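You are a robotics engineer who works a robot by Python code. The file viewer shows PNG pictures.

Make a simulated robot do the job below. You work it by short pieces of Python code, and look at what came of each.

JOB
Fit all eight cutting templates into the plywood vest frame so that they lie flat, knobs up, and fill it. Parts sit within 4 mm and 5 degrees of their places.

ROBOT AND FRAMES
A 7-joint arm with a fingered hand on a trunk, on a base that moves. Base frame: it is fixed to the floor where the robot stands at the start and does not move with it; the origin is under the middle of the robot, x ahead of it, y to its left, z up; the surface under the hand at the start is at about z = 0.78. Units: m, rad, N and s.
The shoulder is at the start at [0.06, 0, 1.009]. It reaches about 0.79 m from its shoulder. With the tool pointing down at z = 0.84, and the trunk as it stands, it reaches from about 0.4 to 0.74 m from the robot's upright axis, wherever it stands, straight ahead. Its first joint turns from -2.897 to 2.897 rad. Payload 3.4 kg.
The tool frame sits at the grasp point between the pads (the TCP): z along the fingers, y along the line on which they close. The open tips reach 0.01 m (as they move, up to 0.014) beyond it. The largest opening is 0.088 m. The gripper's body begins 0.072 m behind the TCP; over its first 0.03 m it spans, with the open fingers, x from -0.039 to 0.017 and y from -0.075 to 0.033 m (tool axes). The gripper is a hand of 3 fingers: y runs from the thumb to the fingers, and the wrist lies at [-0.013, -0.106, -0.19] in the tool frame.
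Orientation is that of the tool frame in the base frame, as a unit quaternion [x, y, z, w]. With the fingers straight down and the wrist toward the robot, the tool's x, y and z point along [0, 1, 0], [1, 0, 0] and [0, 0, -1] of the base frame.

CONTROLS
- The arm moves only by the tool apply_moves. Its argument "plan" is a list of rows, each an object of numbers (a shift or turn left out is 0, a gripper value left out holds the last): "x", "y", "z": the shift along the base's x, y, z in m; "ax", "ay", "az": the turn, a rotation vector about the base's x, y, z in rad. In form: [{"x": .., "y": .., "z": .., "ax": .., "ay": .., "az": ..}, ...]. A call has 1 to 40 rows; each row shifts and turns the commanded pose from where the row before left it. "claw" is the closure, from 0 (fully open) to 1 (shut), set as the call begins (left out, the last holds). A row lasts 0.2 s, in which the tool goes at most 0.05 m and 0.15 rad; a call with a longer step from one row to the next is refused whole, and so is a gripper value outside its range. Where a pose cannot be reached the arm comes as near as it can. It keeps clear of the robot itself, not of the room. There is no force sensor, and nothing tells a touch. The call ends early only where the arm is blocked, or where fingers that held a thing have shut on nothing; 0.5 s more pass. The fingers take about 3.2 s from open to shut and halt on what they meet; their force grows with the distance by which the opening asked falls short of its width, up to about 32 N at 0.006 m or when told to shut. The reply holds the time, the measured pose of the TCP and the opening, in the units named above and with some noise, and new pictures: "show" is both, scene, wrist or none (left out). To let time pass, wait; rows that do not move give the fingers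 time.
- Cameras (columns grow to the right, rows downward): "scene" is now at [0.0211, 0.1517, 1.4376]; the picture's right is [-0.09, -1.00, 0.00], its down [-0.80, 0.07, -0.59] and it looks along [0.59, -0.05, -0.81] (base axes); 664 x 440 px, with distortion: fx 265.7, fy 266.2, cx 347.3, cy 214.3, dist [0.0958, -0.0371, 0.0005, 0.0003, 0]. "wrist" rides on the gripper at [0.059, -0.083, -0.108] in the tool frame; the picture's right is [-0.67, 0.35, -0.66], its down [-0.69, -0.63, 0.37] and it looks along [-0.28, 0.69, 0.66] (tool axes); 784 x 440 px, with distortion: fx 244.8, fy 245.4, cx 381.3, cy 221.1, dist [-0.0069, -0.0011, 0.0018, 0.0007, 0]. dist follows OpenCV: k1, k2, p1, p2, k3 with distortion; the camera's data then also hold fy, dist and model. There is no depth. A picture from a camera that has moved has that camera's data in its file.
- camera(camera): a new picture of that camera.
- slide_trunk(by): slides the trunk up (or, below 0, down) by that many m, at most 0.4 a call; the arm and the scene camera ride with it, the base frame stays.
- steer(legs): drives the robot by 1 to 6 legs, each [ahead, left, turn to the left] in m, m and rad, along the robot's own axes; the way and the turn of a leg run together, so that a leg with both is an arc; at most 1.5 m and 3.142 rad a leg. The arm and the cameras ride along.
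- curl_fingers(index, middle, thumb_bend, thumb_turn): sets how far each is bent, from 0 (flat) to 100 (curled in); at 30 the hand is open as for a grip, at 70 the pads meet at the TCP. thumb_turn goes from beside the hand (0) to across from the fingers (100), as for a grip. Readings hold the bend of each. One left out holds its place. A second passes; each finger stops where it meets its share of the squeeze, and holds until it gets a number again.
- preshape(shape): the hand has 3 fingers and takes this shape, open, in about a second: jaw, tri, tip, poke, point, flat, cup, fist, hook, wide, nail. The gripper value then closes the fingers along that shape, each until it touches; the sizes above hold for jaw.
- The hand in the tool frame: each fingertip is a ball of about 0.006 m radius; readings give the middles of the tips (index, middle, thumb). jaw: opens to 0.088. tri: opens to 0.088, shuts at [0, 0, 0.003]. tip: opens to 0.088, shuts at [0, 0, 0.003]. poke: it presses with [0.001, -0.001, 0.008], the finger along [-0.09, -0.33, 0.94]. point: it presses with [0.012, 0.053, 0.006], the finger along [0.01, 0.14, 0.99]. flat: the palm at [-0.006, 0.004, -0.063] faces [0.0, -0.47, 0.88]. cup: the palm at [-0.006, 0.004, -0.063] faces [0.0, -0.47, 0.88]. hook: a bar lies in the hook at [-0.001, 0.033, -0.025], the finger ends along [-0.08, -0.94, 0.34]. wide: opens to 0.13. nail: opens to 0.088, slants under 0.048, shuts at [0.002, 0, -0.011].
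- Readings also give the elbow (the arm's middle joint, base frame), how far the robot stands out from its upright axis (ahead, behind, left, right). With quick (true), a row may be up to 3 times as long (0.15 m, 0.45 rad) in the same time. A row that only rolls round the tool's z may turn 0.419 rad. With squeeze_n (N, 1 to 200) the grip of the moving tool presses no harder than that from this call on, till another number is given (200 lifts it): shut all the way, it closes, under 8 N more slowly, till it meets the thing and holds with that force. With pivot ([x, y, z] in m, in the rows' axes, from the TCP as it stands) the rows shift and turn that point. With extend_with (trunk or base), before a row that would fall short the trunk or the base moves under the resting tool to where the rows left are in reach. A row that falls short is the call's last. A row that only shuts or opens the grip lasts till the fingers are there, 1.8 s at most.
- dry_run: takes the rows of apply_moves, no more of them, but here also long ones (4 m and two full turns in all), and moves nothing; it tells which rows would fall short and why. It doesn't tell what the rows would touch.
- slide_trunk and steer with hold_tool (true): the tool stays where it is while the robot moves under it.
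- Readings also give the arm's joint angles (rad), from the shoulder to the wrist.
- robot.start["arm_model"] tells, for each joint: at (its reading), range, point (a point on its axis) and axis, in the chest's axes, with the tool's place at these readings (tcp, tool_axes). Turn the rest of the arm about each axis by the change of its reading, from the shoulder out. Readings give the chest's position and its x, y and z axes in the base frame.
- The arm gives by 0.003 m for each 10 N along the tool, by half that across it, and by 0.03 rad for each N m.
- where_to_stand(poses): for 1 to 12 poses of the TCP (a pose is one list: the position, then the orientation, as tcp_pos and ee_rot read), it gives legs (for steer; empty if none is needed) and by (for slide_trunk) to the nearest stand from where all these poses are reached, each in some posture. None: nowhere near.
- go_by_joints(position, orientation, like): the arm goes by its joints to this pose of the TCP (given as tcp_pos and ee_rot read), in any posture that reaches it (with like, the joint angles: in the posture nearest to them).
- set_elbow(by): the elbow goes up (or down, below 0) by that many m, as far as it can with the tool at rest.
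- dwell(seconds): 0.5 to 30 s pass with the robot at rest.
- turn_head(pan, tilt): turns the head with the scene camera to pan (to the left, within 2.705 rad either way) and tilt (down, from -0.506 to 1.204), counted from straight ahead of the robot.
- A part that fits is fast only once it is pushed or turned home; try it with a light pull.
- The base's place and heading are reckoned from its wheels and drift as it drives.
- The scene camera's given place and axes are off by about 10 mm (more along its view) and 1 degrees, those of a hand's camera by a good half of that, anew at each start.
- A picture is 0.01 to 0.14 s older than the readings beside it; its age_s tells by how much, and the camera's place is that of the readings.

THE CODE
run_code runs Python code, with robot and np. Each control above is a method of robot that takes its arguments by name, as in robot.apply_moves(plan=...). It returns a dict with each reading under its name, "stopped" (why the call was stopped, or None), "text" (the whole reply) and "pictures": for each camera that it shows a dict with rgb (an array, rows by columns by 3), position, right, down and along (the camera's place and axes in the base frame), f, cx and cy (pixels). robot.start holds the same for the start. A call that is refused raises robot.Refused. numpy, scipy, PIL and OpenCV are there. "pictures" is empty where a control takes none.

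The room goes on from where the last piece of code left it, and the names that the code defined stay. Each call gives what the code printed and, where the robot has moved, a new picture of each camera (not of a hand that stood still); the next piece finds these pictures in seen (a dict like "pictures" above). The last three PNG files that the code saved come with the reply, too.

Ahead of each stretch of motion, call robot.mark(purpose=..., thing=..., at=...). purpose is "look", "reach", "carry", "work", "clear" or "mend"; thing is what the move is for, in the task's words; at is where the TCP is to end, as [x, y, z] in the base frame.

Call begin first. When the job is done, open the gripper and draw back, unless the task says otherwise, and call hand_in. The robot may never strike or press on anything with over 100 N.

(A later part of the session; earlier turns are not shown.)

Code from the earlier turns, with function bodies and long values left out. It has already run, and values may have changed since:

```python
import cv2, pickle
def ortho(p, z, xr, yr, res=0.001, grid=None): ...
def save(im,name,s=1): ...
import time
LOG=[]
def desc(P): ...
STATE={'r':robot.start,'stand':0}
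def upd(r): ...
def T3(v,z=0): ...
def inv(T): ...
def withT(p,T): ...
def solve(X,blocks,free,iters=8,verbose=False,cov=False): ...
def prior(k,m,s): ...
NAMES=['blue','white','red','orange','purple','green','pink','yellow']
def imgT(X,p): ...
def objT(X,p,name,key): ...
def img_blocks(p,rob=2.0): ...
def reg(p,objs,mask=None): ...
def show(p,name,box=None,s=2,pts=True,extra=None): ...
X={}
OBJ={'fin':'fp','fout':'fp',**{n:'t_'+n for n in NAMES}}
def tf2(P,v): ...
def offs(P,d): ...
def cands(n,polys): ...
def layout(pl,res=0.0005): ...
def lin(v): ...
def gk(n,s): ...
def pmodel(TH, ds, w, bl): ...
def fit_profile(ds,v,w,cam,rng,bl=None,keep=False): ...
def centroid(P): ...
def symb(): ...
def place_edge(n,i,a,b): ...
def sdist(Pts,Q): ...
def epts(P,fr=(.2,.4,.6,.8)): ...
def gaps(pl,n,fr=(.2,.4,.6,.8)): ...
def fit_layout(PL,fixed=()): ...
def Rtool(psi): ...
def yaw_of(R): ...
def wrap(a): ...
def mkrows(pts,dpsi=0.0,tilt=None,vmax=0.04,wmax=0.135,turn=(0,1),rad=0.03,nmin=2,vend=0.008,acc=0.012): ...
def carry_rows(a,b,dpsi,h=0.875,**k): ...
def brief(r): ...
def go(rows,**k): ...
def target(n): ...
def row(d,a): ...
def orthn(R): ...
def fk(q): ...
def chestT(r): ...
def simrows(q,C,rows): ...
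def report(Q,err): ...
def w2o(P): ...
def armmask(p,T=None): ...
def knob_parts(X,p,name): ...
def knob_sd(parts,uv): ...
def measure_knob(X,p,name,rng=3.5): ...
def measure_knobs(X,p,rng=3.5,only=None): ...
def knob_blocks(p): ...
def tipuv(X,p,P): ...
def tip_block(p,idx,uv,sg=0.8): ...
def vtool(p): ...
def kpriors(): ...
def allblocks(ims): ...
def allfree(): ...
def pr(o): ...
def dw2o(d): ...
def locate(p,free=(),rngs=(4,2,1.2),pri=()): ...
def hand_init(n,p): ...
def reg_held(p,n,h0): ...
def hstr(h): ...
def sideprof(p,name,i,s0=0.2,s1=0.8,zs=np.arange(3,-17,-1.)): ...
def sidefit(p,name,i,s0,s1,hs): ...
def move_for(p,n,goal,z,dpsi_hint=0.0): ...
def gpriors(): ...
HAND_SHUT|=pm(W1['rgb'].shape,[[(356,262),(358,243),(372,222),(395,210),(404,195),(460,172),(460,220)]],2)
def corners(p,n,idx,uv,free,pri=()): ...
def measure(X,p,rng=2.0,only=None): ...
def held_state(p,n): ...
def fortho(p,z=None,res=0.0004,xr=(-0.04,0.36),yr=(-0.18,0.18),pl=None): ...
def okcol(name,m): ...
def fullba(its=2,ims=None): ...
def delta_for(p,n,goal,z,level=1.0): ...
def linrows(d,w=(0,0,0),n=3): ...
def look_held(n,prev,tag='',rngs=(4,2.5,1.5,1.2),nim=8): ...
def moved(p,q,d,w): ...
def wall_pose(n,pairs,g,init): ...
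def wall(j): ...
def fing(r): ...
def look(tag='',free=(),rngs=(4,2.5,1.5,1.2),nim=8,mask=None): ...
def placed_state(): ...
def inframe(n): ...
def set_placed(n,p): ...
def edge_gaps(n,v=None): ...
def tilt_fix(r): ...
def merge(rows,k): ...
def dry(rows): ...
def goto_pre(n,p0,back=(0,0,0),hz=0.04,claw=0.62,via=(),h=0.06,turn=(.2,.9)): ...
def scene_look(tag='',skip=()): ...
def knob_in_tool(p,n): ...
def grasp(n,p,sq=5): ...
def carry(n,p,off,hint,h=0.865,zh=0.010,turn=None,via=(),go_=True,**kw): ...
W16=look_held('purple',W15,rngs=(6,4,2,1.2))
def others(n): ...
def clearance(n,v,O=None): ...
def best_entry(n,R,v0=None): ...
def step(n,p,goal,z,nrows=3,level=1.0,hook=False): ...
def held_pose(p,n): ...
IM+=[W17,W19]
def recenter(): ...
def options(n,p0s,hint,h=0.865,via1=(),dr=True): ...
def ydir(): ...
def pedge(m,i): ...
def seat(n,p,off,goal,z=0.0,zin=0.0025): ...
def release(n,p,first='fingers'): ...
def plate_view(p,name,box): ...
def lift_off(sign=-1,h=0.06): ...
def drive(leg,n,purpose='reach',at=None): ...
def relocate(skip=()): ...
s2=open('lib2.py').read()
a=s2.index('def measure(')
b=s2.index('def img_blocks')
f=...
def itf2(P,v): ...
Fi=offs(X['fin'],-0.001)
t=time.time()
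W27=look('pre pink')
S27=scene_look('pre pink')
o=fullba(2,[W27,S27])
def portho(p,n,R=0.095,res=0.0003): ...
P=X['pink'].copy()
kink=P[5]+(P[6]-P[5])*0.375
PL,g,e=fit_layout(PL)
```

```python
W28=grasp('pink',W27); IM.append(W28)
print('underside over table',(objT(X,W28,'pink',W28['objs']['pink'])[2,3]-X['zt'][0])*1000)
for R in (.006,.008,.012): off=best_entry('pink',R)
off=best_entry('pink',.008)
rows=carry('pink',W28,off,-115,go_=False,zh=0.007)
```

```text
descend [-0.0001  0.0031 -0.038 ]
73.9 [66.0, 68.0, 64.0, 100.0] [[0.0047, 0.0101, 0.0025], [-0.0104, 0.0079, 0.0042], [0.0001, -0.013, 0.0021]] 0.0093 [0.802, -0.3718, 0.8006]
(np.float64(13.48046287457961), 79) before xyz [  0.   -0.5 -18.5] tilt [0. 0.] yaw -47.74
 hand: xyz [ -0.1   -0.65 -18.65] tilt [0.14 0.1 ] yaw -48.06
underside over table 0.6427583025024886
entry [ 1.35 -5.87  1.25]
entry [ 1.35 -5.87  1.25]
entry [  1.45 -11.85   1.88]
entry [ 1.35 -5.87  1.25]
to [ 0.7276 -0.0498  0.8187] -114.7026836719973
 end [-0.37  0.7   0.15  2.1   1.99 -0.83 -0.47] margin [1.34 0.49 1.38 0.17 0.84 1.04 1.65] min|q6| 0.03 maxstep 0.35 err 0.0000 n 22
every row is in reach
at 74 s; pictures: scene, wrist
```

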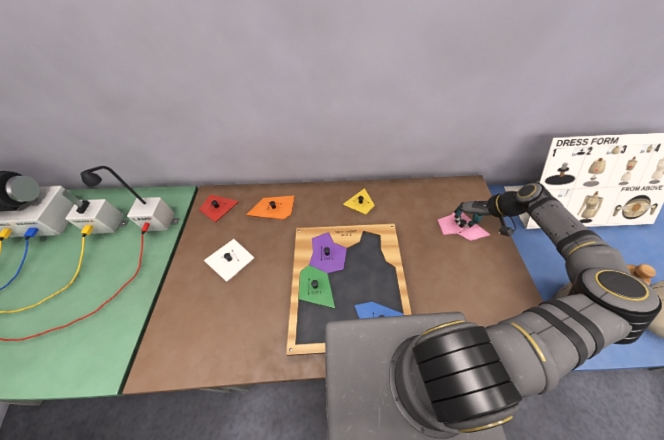

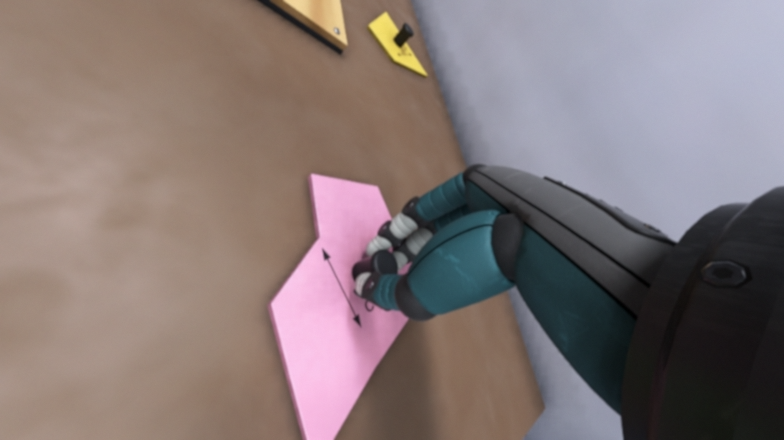

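```python
r=carry('pink',W28,off,-115,zh=0.007)
W29=look_held('pink',W28,rngs=(6,4,2,1.2)); edge_gaps('pink',held_pose(W29,'pink'))
show(W29,'a.png',(0,0,640,440),2.2)
```

```text
to [ 0.7276 -0.0498  0.8187] -114.7026836719973
 end [-0.37  0.7   0.15  2.1   1.99 -0.83 -0.47] margin [1.34 0.49 1.38 0.17 0.84 1.04 1.65] min|q6| 0.03 maxstep 0.35 err 0.0000 n 22
every row is in reach
{'clock': 78.9, 'tcp_pos': [0.7274, -0.0494, 0.8202], 'ee_rot': [0.979, 0.204, -0.002, 0.001], 'grip_width': 0.0093, 'bend': [67.0, 68.0, 64.0, 100.0], 'fingertips': [[0.0047, 0.0101, 0.0025], [-0.01, 0.0073, 0.0035], [0.0, -0.0141, 0.0023]], 'joint angles': [-0.705, 0.702, -0.204, 2.096, 2.238, -0.665, -0.632], 'elbow': [0.5375, -0.0011, 1.2899], 'robot x, y, heading': [0.3238, -0.1192, -0.004], 'chest position': [0.3242, -0.1197, 1.1085]} yaw -66.46
fit (np.float64(52.19137023710137), 169) pose noise [-0.0004 -0.0003 -0.0008 -0.0017 -0.0008 -0.0019] {'fin': 21, 'fout': 59, 'blue': 2, 'purple': 1, 'pink': 45, 'yellow': 29}
 hand: xyz [ -0.61  -0.64 -18.82] tilt [0.52 0.84] yaw -48.72
pink err mm [-4.42  3.45] deg -0.25 z above floor 12.22 normal deg [ 0.13 -1.07] corner z [11.3 11.1 12.1 12.4 13.2 13.6 12.7 11.2]
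  gaps pink {0: (5.7, 3.5), 1: (5.2, 1.4), 2: (-0.4, 2.4), 3: (3.3, 0.5), 4: (-0.6, 1.9), 7: (5.5, 6.2)}
at 79 s; pictures: scene, wrist, a.png
```

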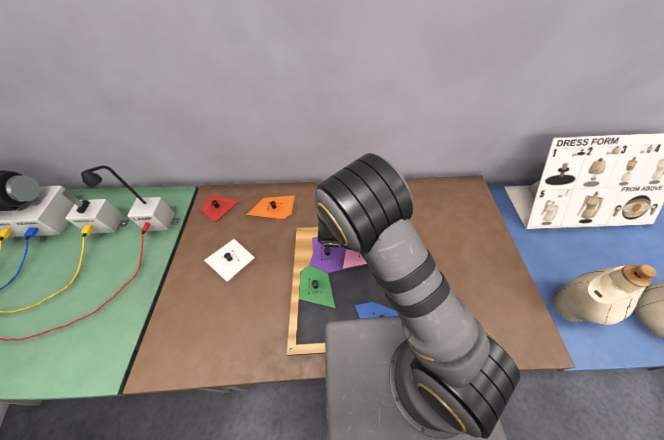

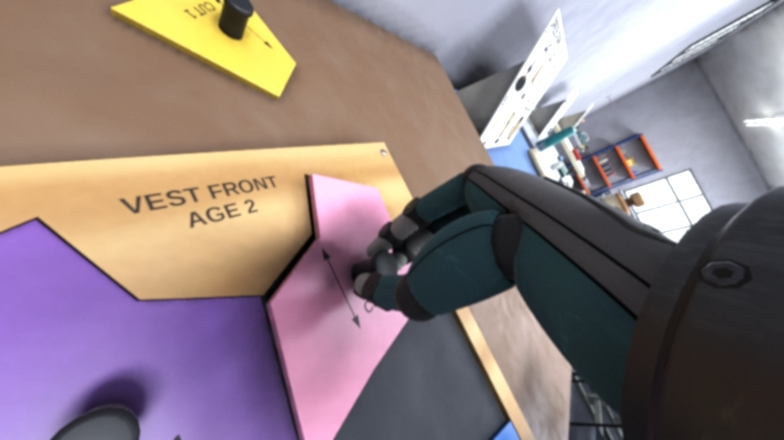

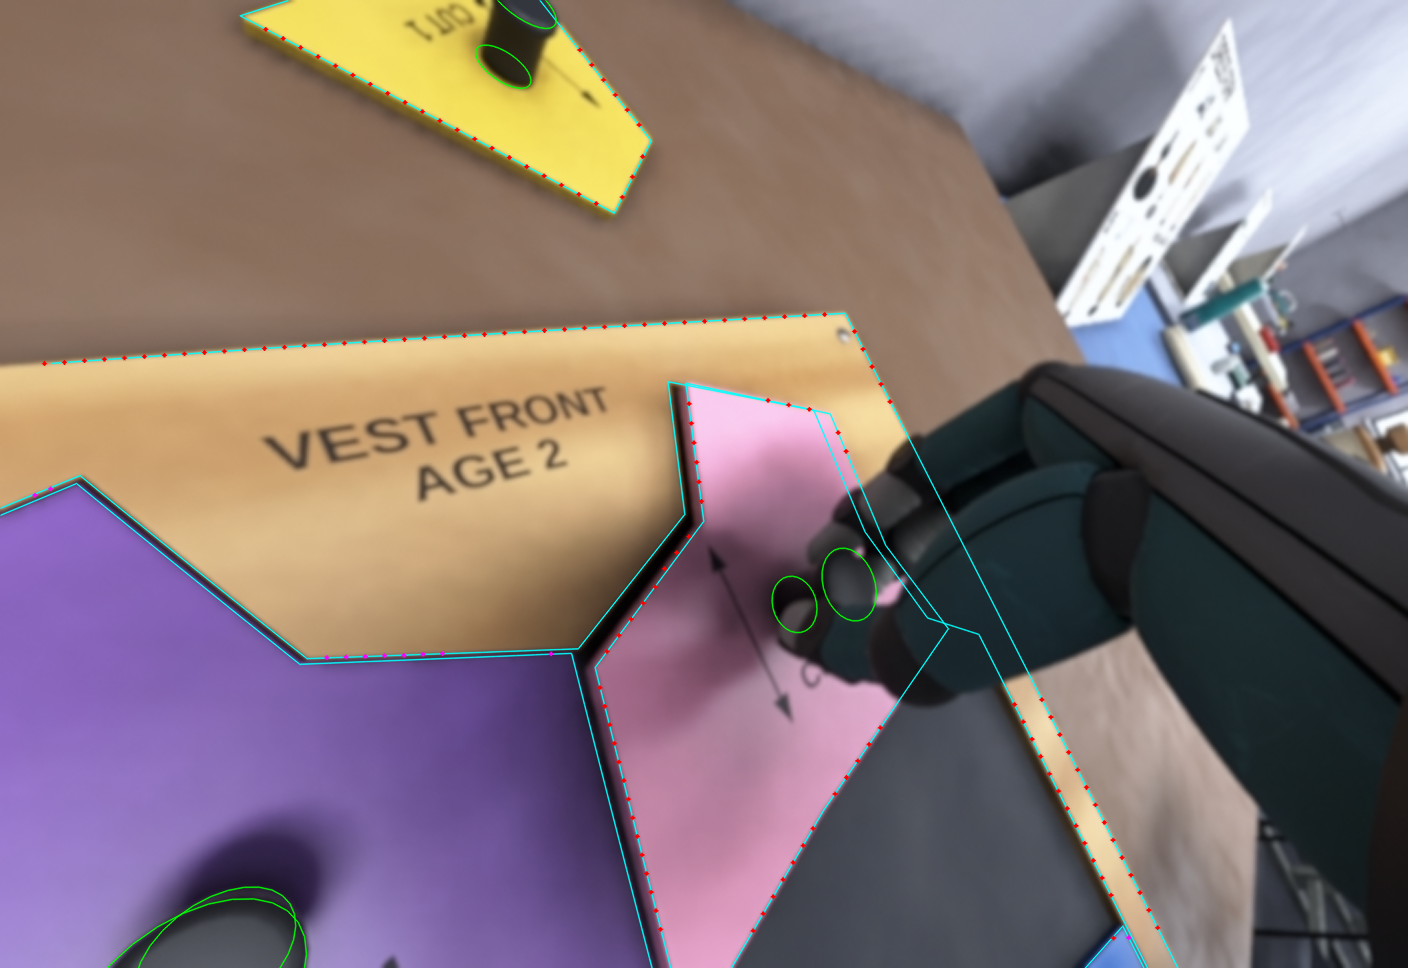

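```python
IM.append(W29); o=fullba(1,[W28,W29]); PL,g,e=fit_layout(PL); off=best_entry('pink',.006); held_state(W29,'pink')
W30=step('pink',W29,PL['pink']+off,0.0072,nrows=2); print('clearance',clearance('pink',held_pose(W30,'pink')))
```

```text
entry [ 1.33 -5.14  1.09]
pink err mm [-4.38  3.44] deg -0.31 z above floor 12.17 normal deg [ 0.04 -1.11] corner z [11.2 11.1 12.1 12.4 13.2 13.5 12.6 11.1]
79.8 [66.0, 68.0, 64.0, 100.0] [[0.0047, 0.0101, 0.0025], [-0.0104, 0.0084, 0.004], [0.0, -0.0124, 0.002]] 0.0092 [0.7277, -0.0507, 0.8152]
fit (np.float64(46.43539161928638), 176) pose noise [ 0.0004 -0.0004  0.0007 -0.0011 -0.0004 -0.0017] {'fin': 21, 'fout': 60, 'blue': 2, 'purple': 12, 'pink': 42, 'yellow': 27}
 hand: xyz [ -0.63  -0.85 -18.96] tilt [0.39 1.93] yaw -48.52
pink err mm [-5.14  1.1 ] deg -0.06 z above floor 7.77 normal deg [ 0.75 -0.84] corner z [7.1 6.3 6.8 7.6 8.4 9.5 8.7 7.4]
 asked [-0.83 -1.96 -4.97] [-1.11 -0.02  0.31] got [-0.6  -1.82 -4.23] [-1.11  0.11  0.02] read [ 0.3 -1.3 -5. ]
  gaps pink {0: (3.5, 1.3), 1: (3.0, 3.6), 2: (1.9, 4.2), 3: (5.0, 2.9), 4: (1.8, 3.3), 7: (4.1, 3.9)}
clearance 0.0012559241740696823
at 80 s; pictures: scene, wrist
```

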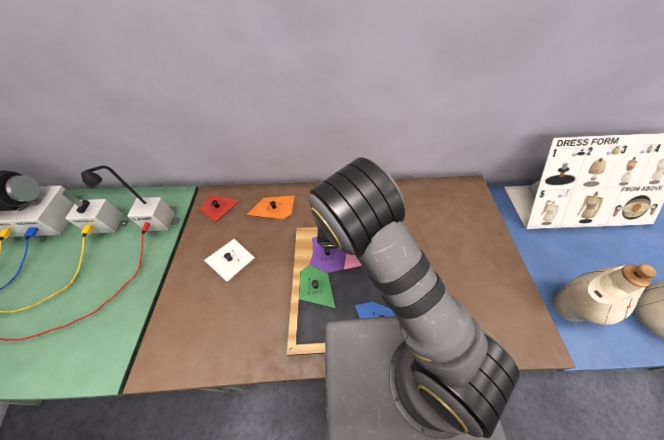

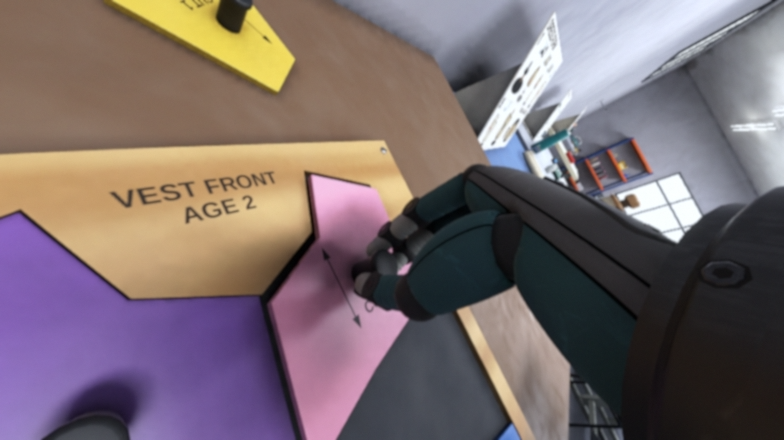

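```python
def drop_slide(n,p,entry,goal,z=0.0,zin=0.0015,level=0.0):
    d1,w=delta_for(p,n,entry,zin,level); d2,w=delta_for(p,n,goal,z,level)
    assert np.linalg.norm(d2)<0.02 and np.linalg.norm(w)<0.1
    r=upd(robot.apply_moves(plan=linrows(d1,w,3)+linrows(d2-d1,n=3))); fing(r)
    q=look_held(n,p); moved(p,q,d2,w); edge_gaps(n,held_pose(q,n)); return q
W31=drop_slide('pink',W30,PL['pink']+off,PL['pink']+[.0013,-.0004,0])
show(W31,'a.png',(150,60,560,440),3,pts=False)
```

```text
81.5 [66.0, 68.0, 64.0, 100.0] [[0.0047, 0.0101, 0.0025], [-0.0104, 0.0084, 0.004], [0.0, -0.0124, 0.002]] 0.0092 [0.7328, -0.0512, 0.8075]
fit (np.float64(24.497211776739427), 142) pose noise [ 0.0003 -0.0007  0.0002  0.0006  0.0007 -0.0005] {'fin': 22, 'fout': 60, 'pink': 22, 'yellow': 26}
 hand: xyz [ -0.51  -1.93 -19.84] tilt [ 1.74 -0.08] yaw -47.63
pink err mm [-0.22 -0.19] deg 0.84 z above floor -0.81 normal deg [-1.3   0.44] corner z [-0.4  0.8  0.8 -0.2 -1.  -2.7 -2.1 -1.2]
 asked [ 6.39 -1.68 -7.77] [0.   0.   0.06] got [ 5.83 -0.85 -7.72] [-0.05  0.02 -0.01] read [ 5.1 -0.5 -7.7]
  gaps pink {0: (0.9, 1.4), 1: (1.1, 1.7), 2: (0.3, 0.6), 3: (1.2, 1.9), 4: (2.2, 2.7), 7: (-0.4, 1.3)}
at 82 s; pictures: scene, wrist, a.png
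```

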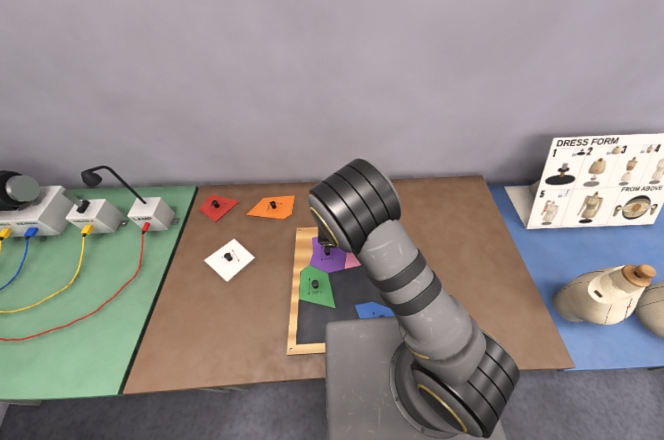

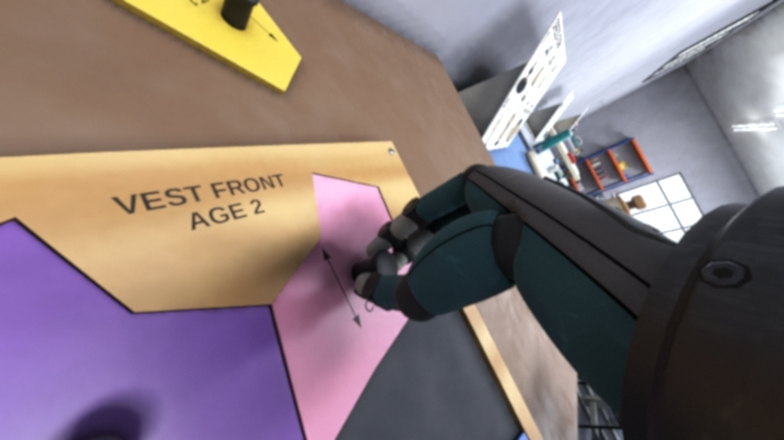

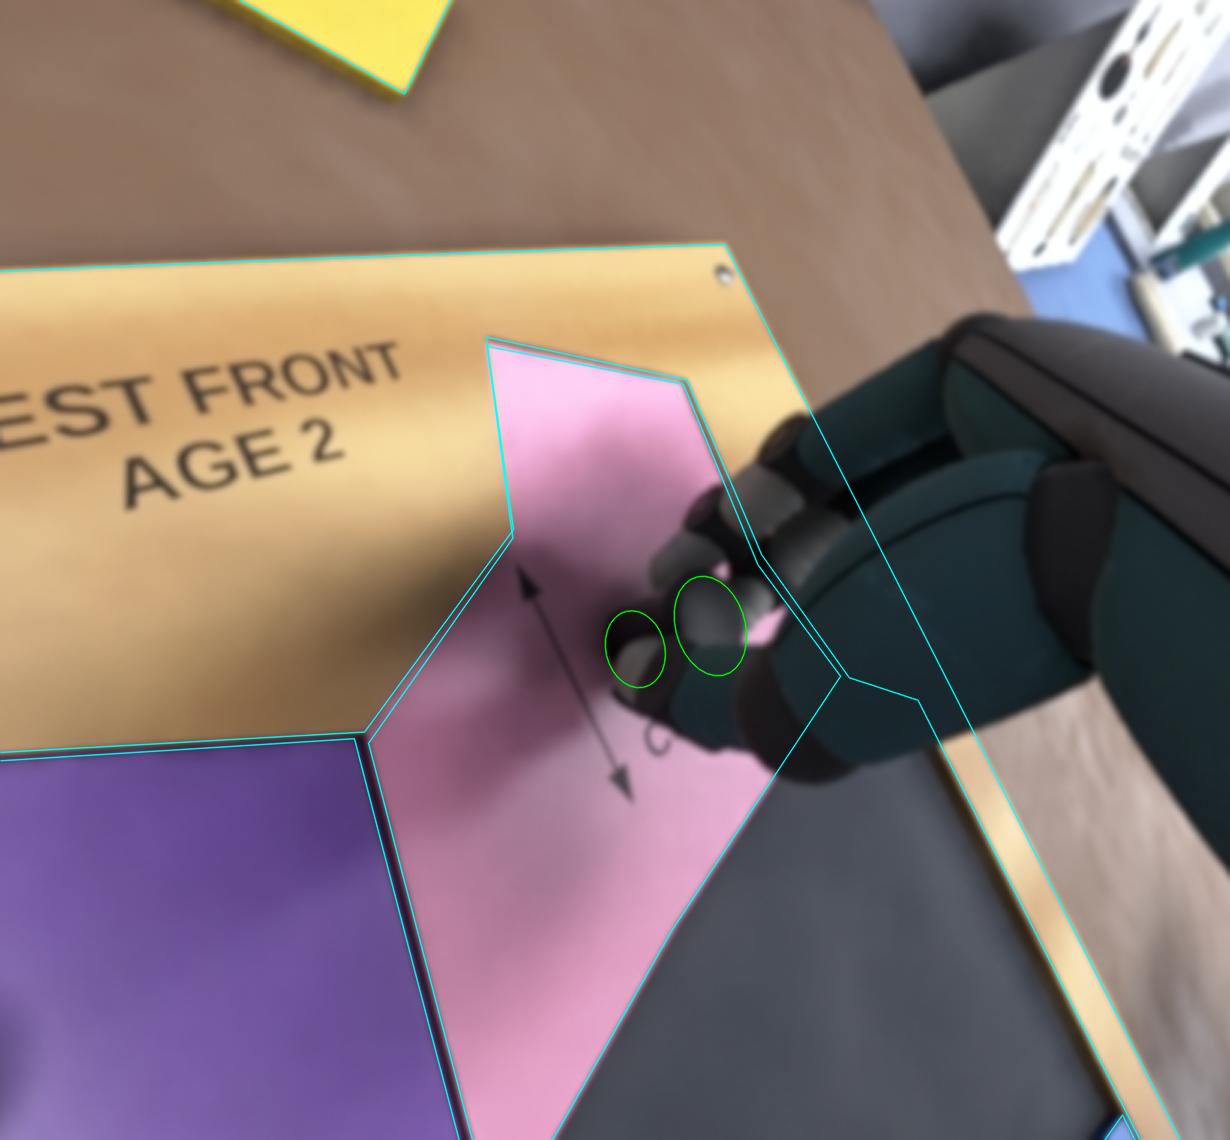

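```python
def as_placed(p,n,init=None):
    q=dict(p); q['id']=len(LOG); LOG.append(q); k='tmp'; k='p_%s_%d'%(n,q['id'])
    T=T3(X['fp'])@T3(held_pose(p,n) if init is None else init); X[k]=np.r_[T[:2,3],np.arctan2(T[1,0],T[0,0])]
    q['extra']=[]; q.pop('M'); q.pop('K',None); reg(q,{**OBJ,n:k},HAND_SHUT); X['n%d'%q['id']]=X['n%d'%p['id']].copy()
    c=locate(q,[k],(2,1.5,1.2),[prior(k,X[k],[.004,.004,.08])]); T=inv(T3(X['fp']))@T3(X[k]); v=np.r_[T[:2,3],np.arctan2(T[1,0],T[0,0])]
    print('flat fit',c,{a:len(b) for a,b in q['M'].items()},'err',((v[:2]-PL[n][:2])*1000).round(2),np.degrees(wrap(v[2]-PL[n][2])).round(2)); edge_gaps(n,v); return v
v=as_placed(W31,'pink',PL['pink'])
if v[0]-PL['pink'][0]>0.0:
    W32=release('pink',W31); IM.append(W32)
    save(W32['rgb'][120:440,230:540],'b.png',3.5)
```

```text
flat fit (np.float64(44.47905206202704), 167) {'fin': 37, 'fout': 60, 'pink': 35, 'yellow': 26} err [ 0.68 -0.14] 0.3
  gaps pink {0: (0.9, 1.0), 1: (0.5, 0.7), 2: (0.6, 0.4), 3: (0.4, 0.7), 4: (2.0, 1.8), 7: (-0.1, 1.3)}
82.9 [60.0, 62.0, 63.0, 100.0] [[0.0044, 0.0168, 0.0027], [-0.0102, 0.015, 0.0042], [-0.0001, -0.014, 0.0031]] 0.0164 [0.7329, -0.0511, 0.8076]
fit (np.float64(73.75740649702064), 170) pose noise [ 0.0007 -0.0008  0.0004  0.0004 -0.0009 -0.0009] {'fin': 34, 'fout': 58, 'pink': 42, 'yellow': 27}
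   blue err mm [-0.78 -0.76] deg 0.35
   purple err mm [0.67 0.46] deg -0.12
   green err mm [0.47 0.17] deg 0.16
   pink err mm [ 0.56 -0.79] deg -0.05
  gaps pink {0: (0.3, 0.0), 1: (0.6, 0.4), 2: (1.6, 1.2), 3: (0.8, 0.9), 4: (2.5, 2.1), 7: (-0.4, 0.7)}
at 83 s; pictures: scene, wrist, b.png
```

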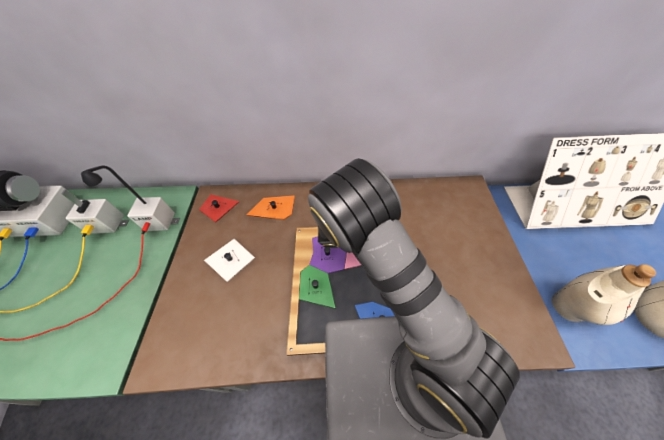

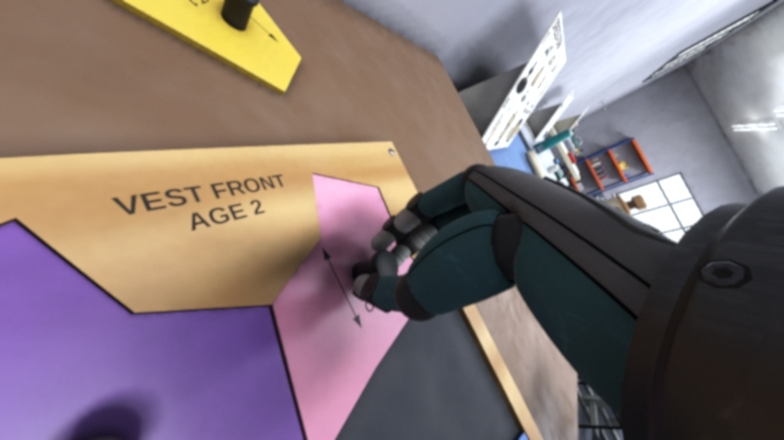

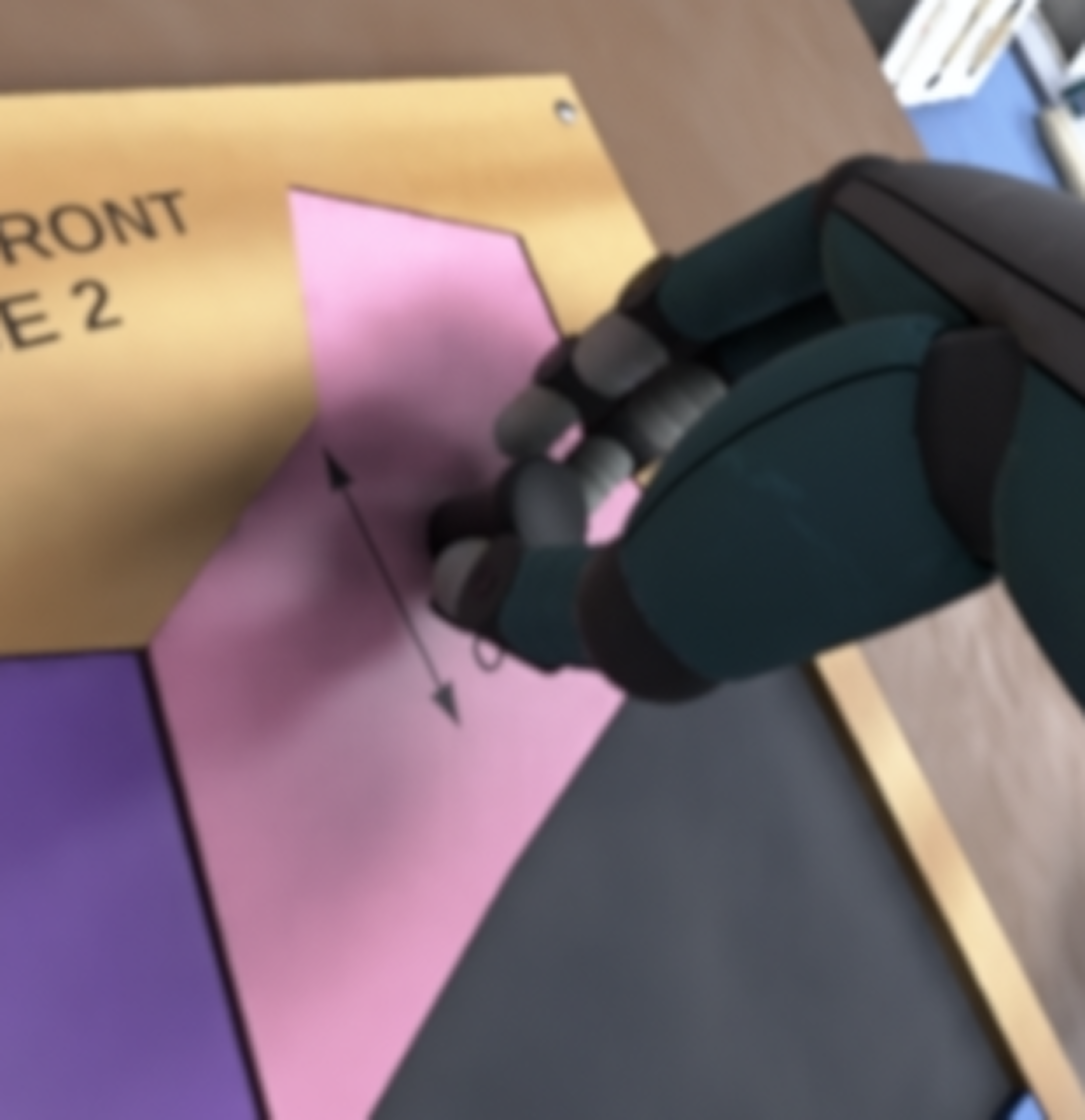

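```python
r=upd(robot.apply_moves(plan=linrows(-0.0015*ydir(),n=2),claw=0.62)); fing(r)
r=goto_pre('yellow',-52,turn=(.2,.85))
W33=look('pre yellow'); IM.append(W33); S33=scene_look('pre yellow')
o=fullba(1,[W33,S33,W32]); print(o[:2],X['st2'])
print(desc(X['yellow'])); print(knob_in_tool(W33,'yellow'))
show(W33,'a.png',(0,0,640,440),2.2)
```

```text
83.9 [54.0, 54.0, 55.0, 100.0] [[0.0052, 0.0225, 0.0042], [-0.0095, 0.0224, 0.004], [-0.0004, -0.0239, 0.0029]] 0.0316 [0.734, -0.0512, 0.8073]
 end [-0.34  1.   -0.09  1.33  2.32 -0.74 -1.32] margin [2.14 1.06 2.33 0.47 0.54 1.24 1.66] min|q6| 0.65 maxstep 0.17 err 0.0000 n 11
every row is in reach
{'clock': 86.7, 'tcp_pos': [0.9247, -0.0582, 0.8398], 'ee_rot': [0.945, 0.326, 0.002, 0.002], 'grip_width': 0.0316, 'bend': [54.0, 54.0, 55.0, 100.0], 'fingertips': [[0.0052, 0.0225, 0.0042], [-0.0095, 0.0224, 0.004], [-0.0004, -0.0239, 0.0029]], 'joint angles': [-0.356, 0.997, -0.105, 1.349, 2.314, -0.733, -1.309], 'elbow': [0.608, -0.0398, 1.2197], 'robot x, y, heading': [0.3238, -0.1192, -0.004], 'chest position': [0.3249, -0.1196, 1.1081]} yaw -51.93
fit (np.float64(33.5532153226565), 56) pose noise [-0.0014  0.0002 -0.001   0.0025  0.002  -0.0007] {'fout': 15, 'yellow': 35}
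scene (np.float64(17.493321270031654), 113) [ 0.     -0.0003  0.0001 -0.0003 -0.     -0.0004]
(np.float64(1237.9277436964935), 6561) [ 0.0018 -0.0002 -0.0028]
<0:69.6> 108.1 <1:71.1> 91.2 <2:100.5> 49.7 <3:118.8> 84.4
[-0.0003  0.0015  0.0582]
at 87 s; pictures: scene, wrist, a.png
```

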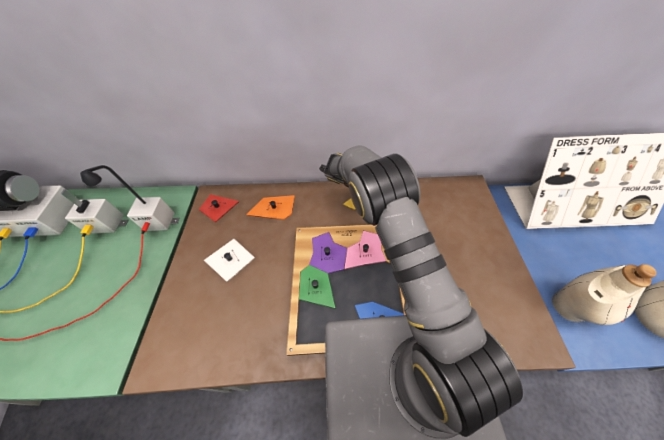

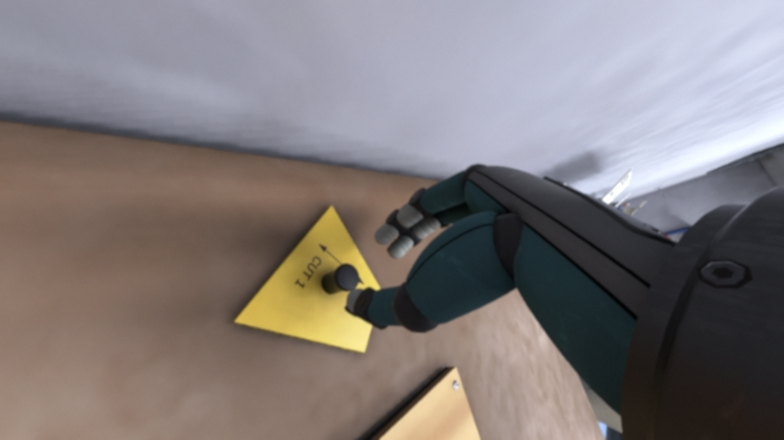

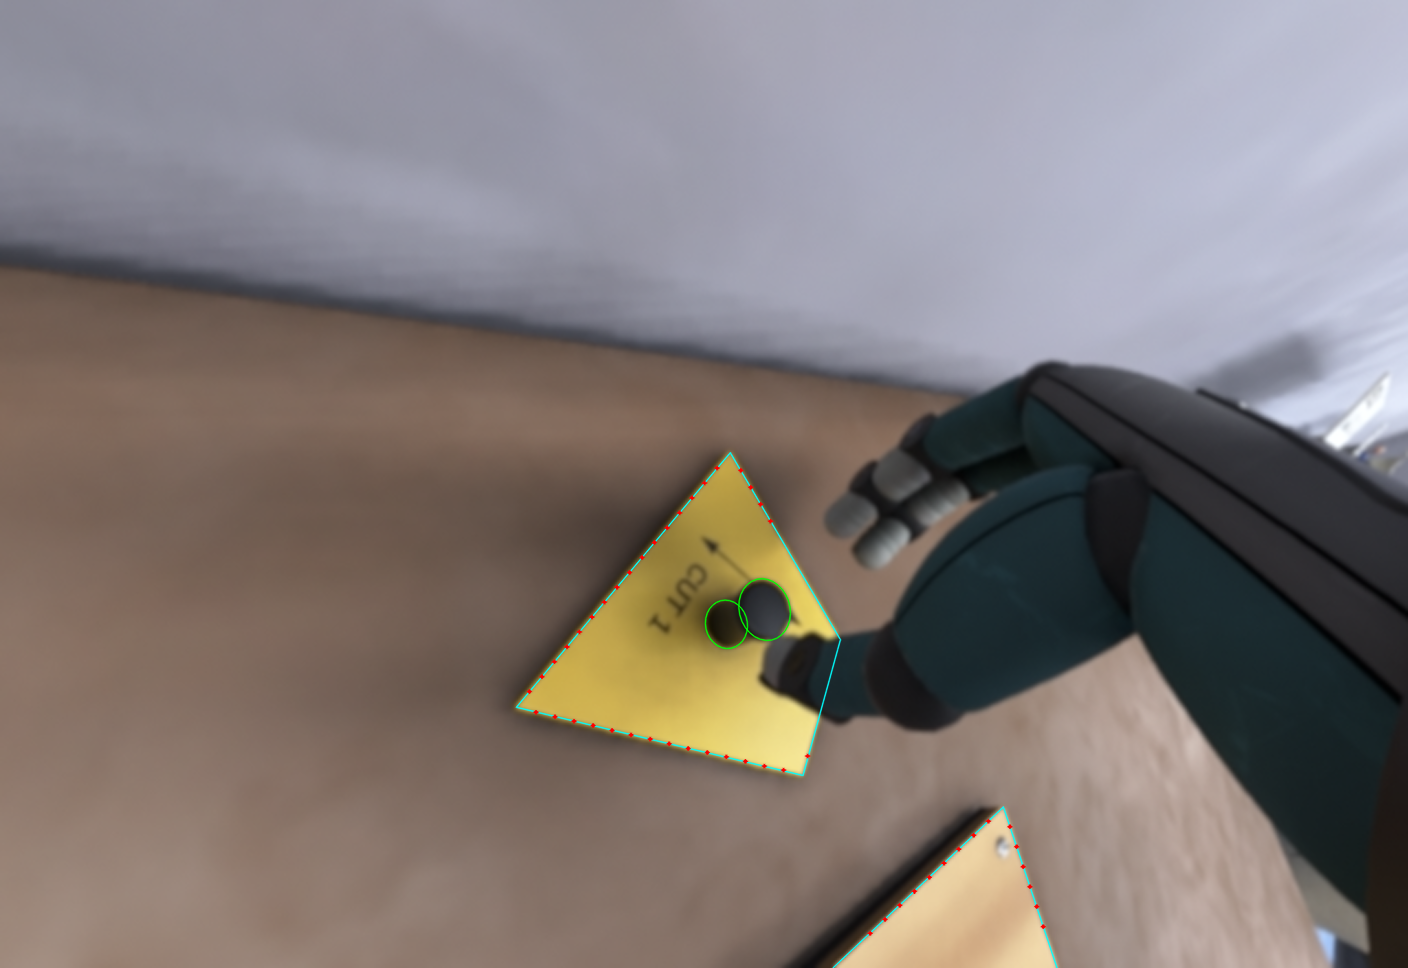

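```python
W34=grasp('yellow',W33); IM.append(W34)
def sim_from_stand(n,p,hint,stands,h=0.868):
    r=STATE['r']; cur=np.array(r['tcp_pos']); d,da=move_for(p,n,PL[n],X['zt'][0]+X['h0'][0],np.radians(hint)); b=cur+d
    Q,e,W=simrows(r['joint angles'],chestT(r),linrows([0,0,h-cur[2]],n=2))
    for s in stands:
        C=chestT(r); sh=np.r_[np.array(s)-C[:2,3],0]; C[:3,3]+=sh; c=cur+sh; c[2]=h
        print(s,c.round(3),end=''); report(*simrows(Q[-1],C,carry_rows(c,b,da,h=h))[:2])
sim_from_stand('yellow',W34,140,[(0.17,-0.05),(0.17,0.05),(0.2,0.05),(0.2,0.12),(0.17,0.12),(0.22,0.17)])
```

```text
descend [ 0.0013 -0.0011 -0.0397]
89.7 [66.0, 66.0, 65.0, 100.0] [[0.0054, 0.0091, 0.0042], [-0.009, 0.01, 0.0045], [-0.0004, -0.013, 0.003]] 0.0072 [0.9266, -0.0582, 0.8007]
(np.float64(9.307384737933427), 63) before xyz [  0.   -0.5 -18.5] tilt [0. 0.] yaw 52.04
 hand: xyz [  0.59  -1.99 -18.74] tilt [-0.49 -0.45] yaw 53.20
(0.17, -0.05) [0.77  0.01  0.868] end [ 1.12  1.16  0.99  2.21 -0.7   0.44 -1.26] margin [1.63 0.9  1.41 0.26 0.52 1.24 1.64] min|q6| 0.00 maxstep 0.61 err 0.0032 n 23
(0.17, 0.05) [0.77  0.11  0.868] end [ 1.39  1.21  1.01  2.1  -0.63  0.69 -1.56] margin [1.37 0.85 1.39 0.32 0.52 1.24 1.44] min|q6| 0.05 maxstep 0.65 err 0.0097 n 23
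(0.2, 0.05) [0.8   0.11  0.868] end [ 1.52  1.24  1.04  2.21 -0.77  0.7  -1.48] margin [1.23 0.82 1.34 0.25 0.52 1.24 1.52] min|q6| 0.04 maxstep 0.54 err 0.0010 n 24
(0.2, 0.12) [0.8   0.18  0.868] end [ 1.62  1.25  1.03  2.06 -0.68  0.86 -1.71] margin [1.14 0.81 1.36 0.29 0.52 1.09 1.29] min|q6| 0.05 maxstep 0.63 err 0.0119 n 24
(0.17, 0.12) [0.77  0.18  0.868] end [ 0.05  0.91 -0.59  1.96  1.15  1.21 -2.95] margin [2.11 1.12 1.72 0.36 0.52 0.75 0.05] min|q6| 0.04 maxstep 0.33 err 0.0025 n 24
(0.22, 0.17) [0.82  0.23  0.868] end [ 1.7   1.22  0.99  1.98 -0.62  0.96 -1.88] margin [1.06 0.84 1.39 0.29 0.52 0.99 1.13] min|q6| 0.01 maxstep 0.58 err 0.0048 n 24
at 90 s; pictures: scene, wrist
```

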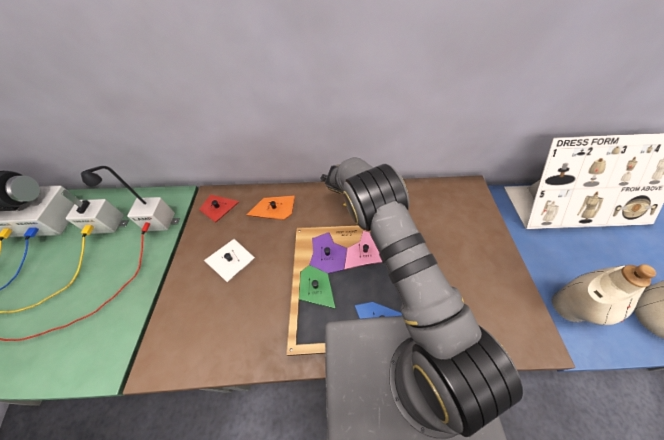

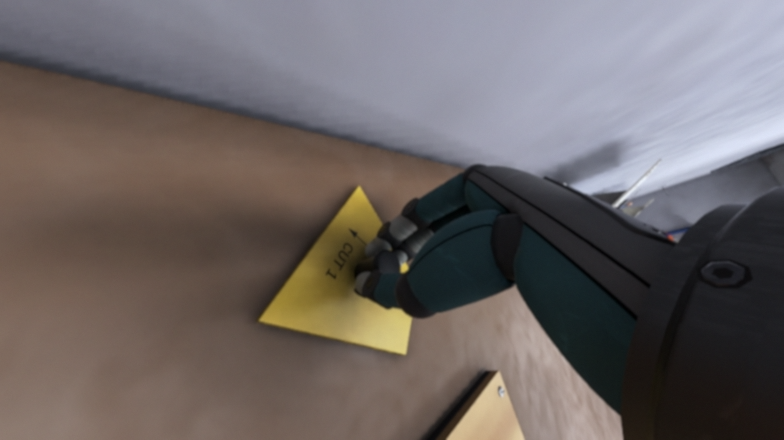

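```python
def lift_held(n,h=0.868):
    robot.mark(purpose='carry',thing=n+' cutting template',at=[float(x) for x in np.r_[target(n)[:2,3],0.807]])
    r=upd(robot.apply_moves(plan=mkrows([[0,0,0],[0,0,h-STATE['r']['tcp_pos'][2]]],vend=0.014))); fing(r)
lift_held('yellow')
drive([-0.145,0.15,0],'yellow','carry',np.r_[target('yellow')[:2,3],0.807])
S35=relocate(skip=['yellow']); W35=look_held('yellow',W34); IM.append(W35)
o=fullba(1,[W34,W35,S35]); PL,g,e=fit_layout(PL); print(g,e); placed_state()
vy,e=wall_pose('yellow',[(0,wall(14)),(1,pedge('blue',2))],.0003,PL['yellow']); print(vy-PL['yellow'],e.round(2)); PL['yellow']=vy
off=best_entry('yellow',.0045)
for turn in [(0,.5),(0,.7),(0,.9),(.15,.9),(.3,.9)]:
    print(turn); rows=carry('yellow',W35,off,140,h=0.868,go_=False,zh=0.007,turn=turn)
show(W35,'a.png',(0,0,640,440),2.2)
```

```text
91.1 [66.0, 66.0, 65.0, 100.0] [[0.0054, 0.0091, 0.0042], [-0.009, 0.01, 0.0045], [-0.0004, -0.013, 0.003]] 0.0071 [0.9268, -0.0584, 0.8664]
{'clock': 93.0, 'tcp_pos': [0.7806, 0.089, 0.8673], 'ee_rot': [0.945, 0.328, -0.001, -0.001], 'grip_width': 0.0079, 'bend': [67.0, 66.0, 65.0, 100.0], 'fingertips': [[0.0051, 0.0095, 0.0029], [-0.0092, 0.0085, 0.0049], [-0.0004, -0.013, 0.003]], 'joint angles': [-0.335, 0.939, -0.08, 1.351, 2.332, -0.775, -1.368], 'elbow': [0.4588, 0.1013, 1.2361], 'robot x, y, heading': [0.1752, 0.0269, 0.003], 'chest position': [0.1774, 0.0271, 1.1098]} yaw -51.72
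scene (np.float64(11.107127305747044), 53) [ 0.0011  0.0013 -0.0058] {'fin': 7, 'fout': 12, 'white': 11, 'red': 7, 'orange': 5, 'green': 2}
fit (np.float64(55.77019485203304), 165) pose noise [-0.0006  0.0009 -0.0008  0.0003 -0.0007 -0.001 ] {'fin': 19, 'fout': 44, 'orange': 36, 'purple': 7, 'green': 7, 'pink': 9, 'yellow': 31}
 hand: xyz [ -0.14  -1.84 -18.04] tilt [ 0.62 -0.35] yaw 51.64
yellow err mm [253.63  70.41] deg -140.07 z above floor 61.04 normal deg [-0.57 -0.16] corner z [61.6 61.2 60.5 60.7]
0.001110512941969537 0.12159150285662373
   blue err mm [-0.84 -0.77] deg 0.34
   purple err mm [0.65 0.44] deg -0.10
   green err mm [0.46 0.18] deg 0.15
   pink err mm [ 0.64 -0.63] deg -0.07
[-0.0008 -0.0015  0.0059] [-0.03  0.03  0.03 -0.03]
entry [1.5  1.23 1.89]
(0, 0.5)
to [0.5226 0.0249 0.8192] 140.3149091422369
 end [-0.05  0.71 -0.42  2.17  1.18  0.99 -2.87] margin [2.2  1.12 1.88 0.36 0.53 0.84 0.13] min|q6| 0.08 maxstep 0.33 err 0.0003 n 26
every row is in reach
(0, 0.7)
to [0.5226 0.0249 0.8192] 140.3149091422369
 end [-0.18  0.76 -0.54  2.17  1.26  1.07 -2.9 ] margin [2.06 1.12 1.74 0.36 0.53 0.84 0.1 ] min|q6| 0.06 maxstep 0.33 err 0.0028 n 25
every row is in reach
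(0, 0.9)
to [0.5226 0.0249 0.8192] 140.3149091422369
 end [ 1.35  1.13  1.01  2.17 -0.57  0.64 -1.56] margin [1.43 0.93 1.41 0.32 0.53 1.23 1.44] min|q6| 0.01 maxstep 0.62 err 0.0067 n 24
every row is in reach
(0.15, 0.9)
to [0.5226 0.0249 0.8192] 140.3149091422369
 end [ 1.43  1.26  1.1   2.17 -0.8   0.72 -1.39] margin [1.36 0.8  1.32 0.25 0.53 1.23 1.61] min|q6| 0.05 maxstep 0.48 err 0.0001 n 26
every row is in reach
(0.3, 0.9)
to [0.5226 0.0249 0.8192] 140.3149091422369
 end [ 1.5   1.4   1.17  2.17 -0.98  0.83 -1.27] margin [1.29 0.65 1.26 0.17 0.53 1.12 1.63] min|q6| 0.04 maxstep 0.46 err 0.0000 n 27
every row is in reach
at 93 s; pictures: scene, wrist, a.png
```

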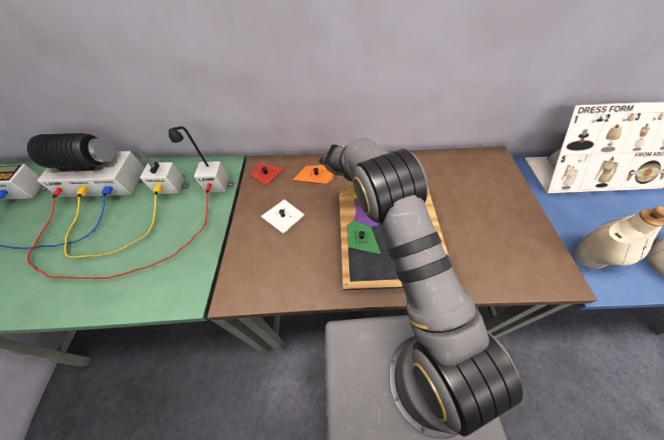

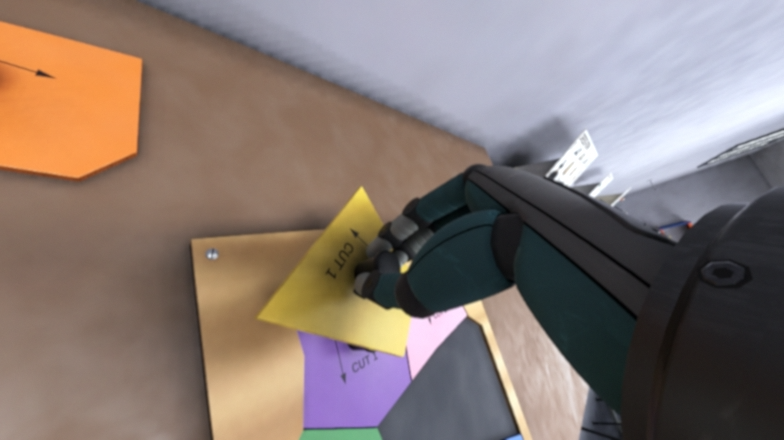

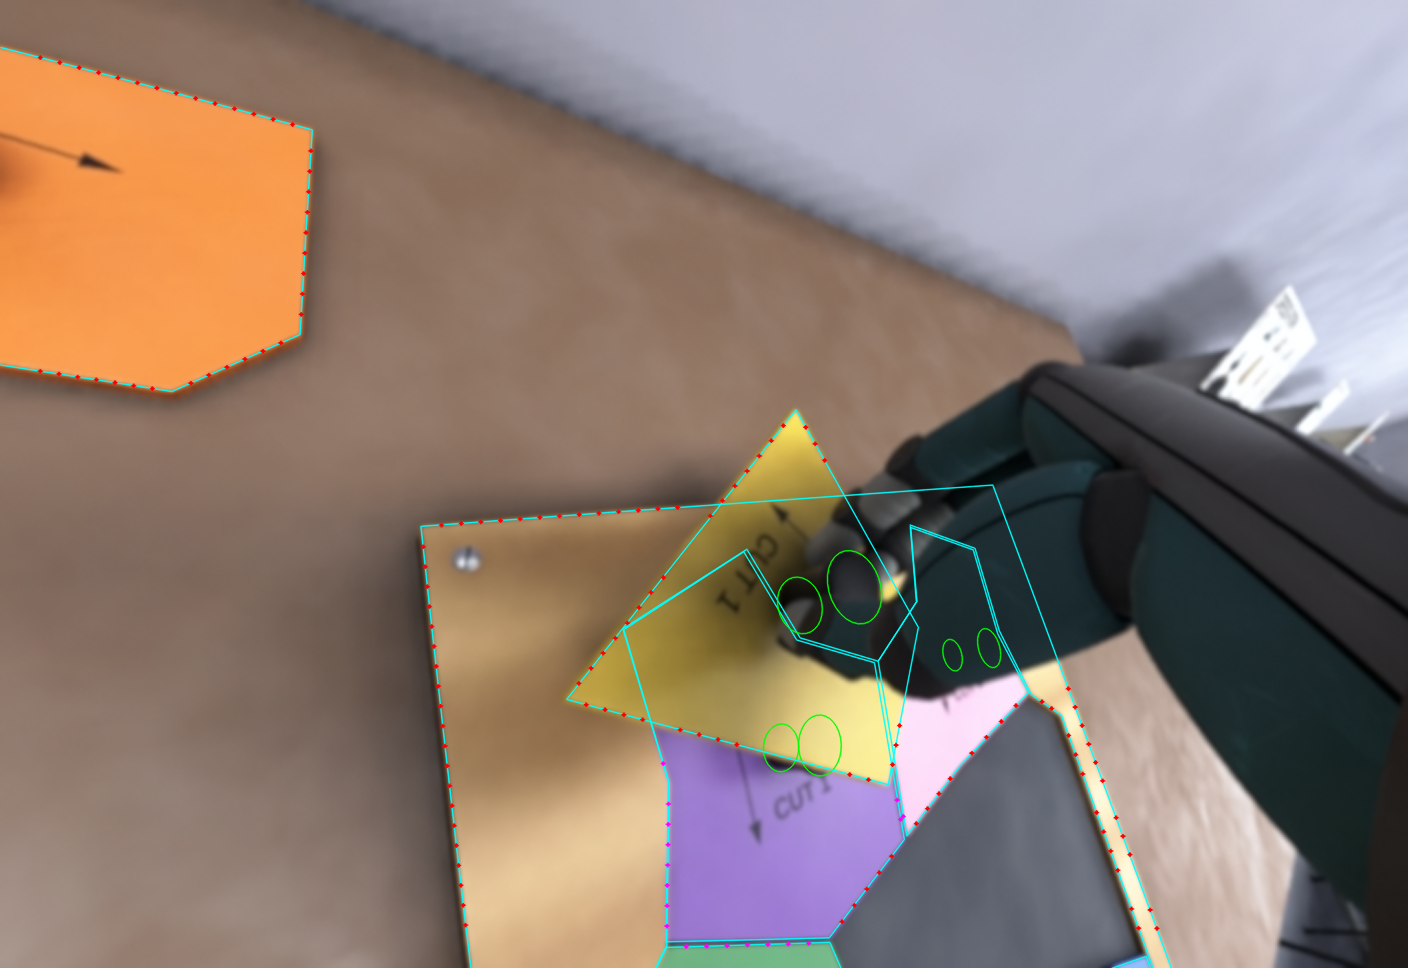

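```python
r=carry('yellow',W35,off,140,h=0.868,zh=0.007,turn=(.12,.9))
W36=look_held('yellow',W35,rngs=(6,4,2,1.2)); edge_gaps('yellow',held_pose(W36,'yellow'))
show(W36,'a.png',(0,0,640,440),2.2)
```

```text
to [0.5226 0.0249 0.8192] 140.3149091422369
 end [ 1.41  1.24  1.08  2.17 -0.75  0.7  -1.42] margin [1.37 0.82 1.34 0.26 0.53 1.23 1.58] min|q6| 0.05 maxstep 0.48 err 0.0002 n 26
every row is in reach
{'clock': 98.7, 'tcp_pos': [0.5223, 0.0238, 0.8175], 'ee_rot': [0.009, 1.0, -0.001, -0.001], 'grip_width': 0.0088, 'bend': [67.0, 66.0, 65.0, 100.0], 'fingertips': [[0.0049, 0.0102, 0.0039], [-0.0094, 0.0101, 0.0041], [0.0003, -0.0136, 0.0029]], 'joint angles': [1.44, 1.297, 1.11, 2.166, -0.84, 0.745, -1.368], 'elbow': [0.3013, -0.223, 1.1684], 'robot x, y, heading': [0.1752, 0.0267, 0.003], 'chest position': [0.178, 0.0246, 1.1093]} yaw 88.97
fit (np.float64(88.64707661427471), 197) pose noise [-0.0007 -0.0002 -0.0011  0.0007  0.0011 -0.0001] {'fin': 33, 'fout': 62, 'blue': 23, 'purple': 23, 'green': 5, 'pink': 7, 'yellow': 32}
 hand: xyz [ -0.95  -0.16 -16.78] tilt [1.71 1.14] yaw 50.57
yellow err mm [-0.3  -0.88] deg -0.93 z above floor 12.31 normal deg [1.73 1.22] corner z [12.2 14.5 11.3 10.5]
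  gaps yellow {0: (0.8, -0.8), 1: (0.4, -1.1), 2: (0.3, 6.2), 3: (5.8, 3.2)}
at 99 s; pictures: scene, wrist, a.png
```

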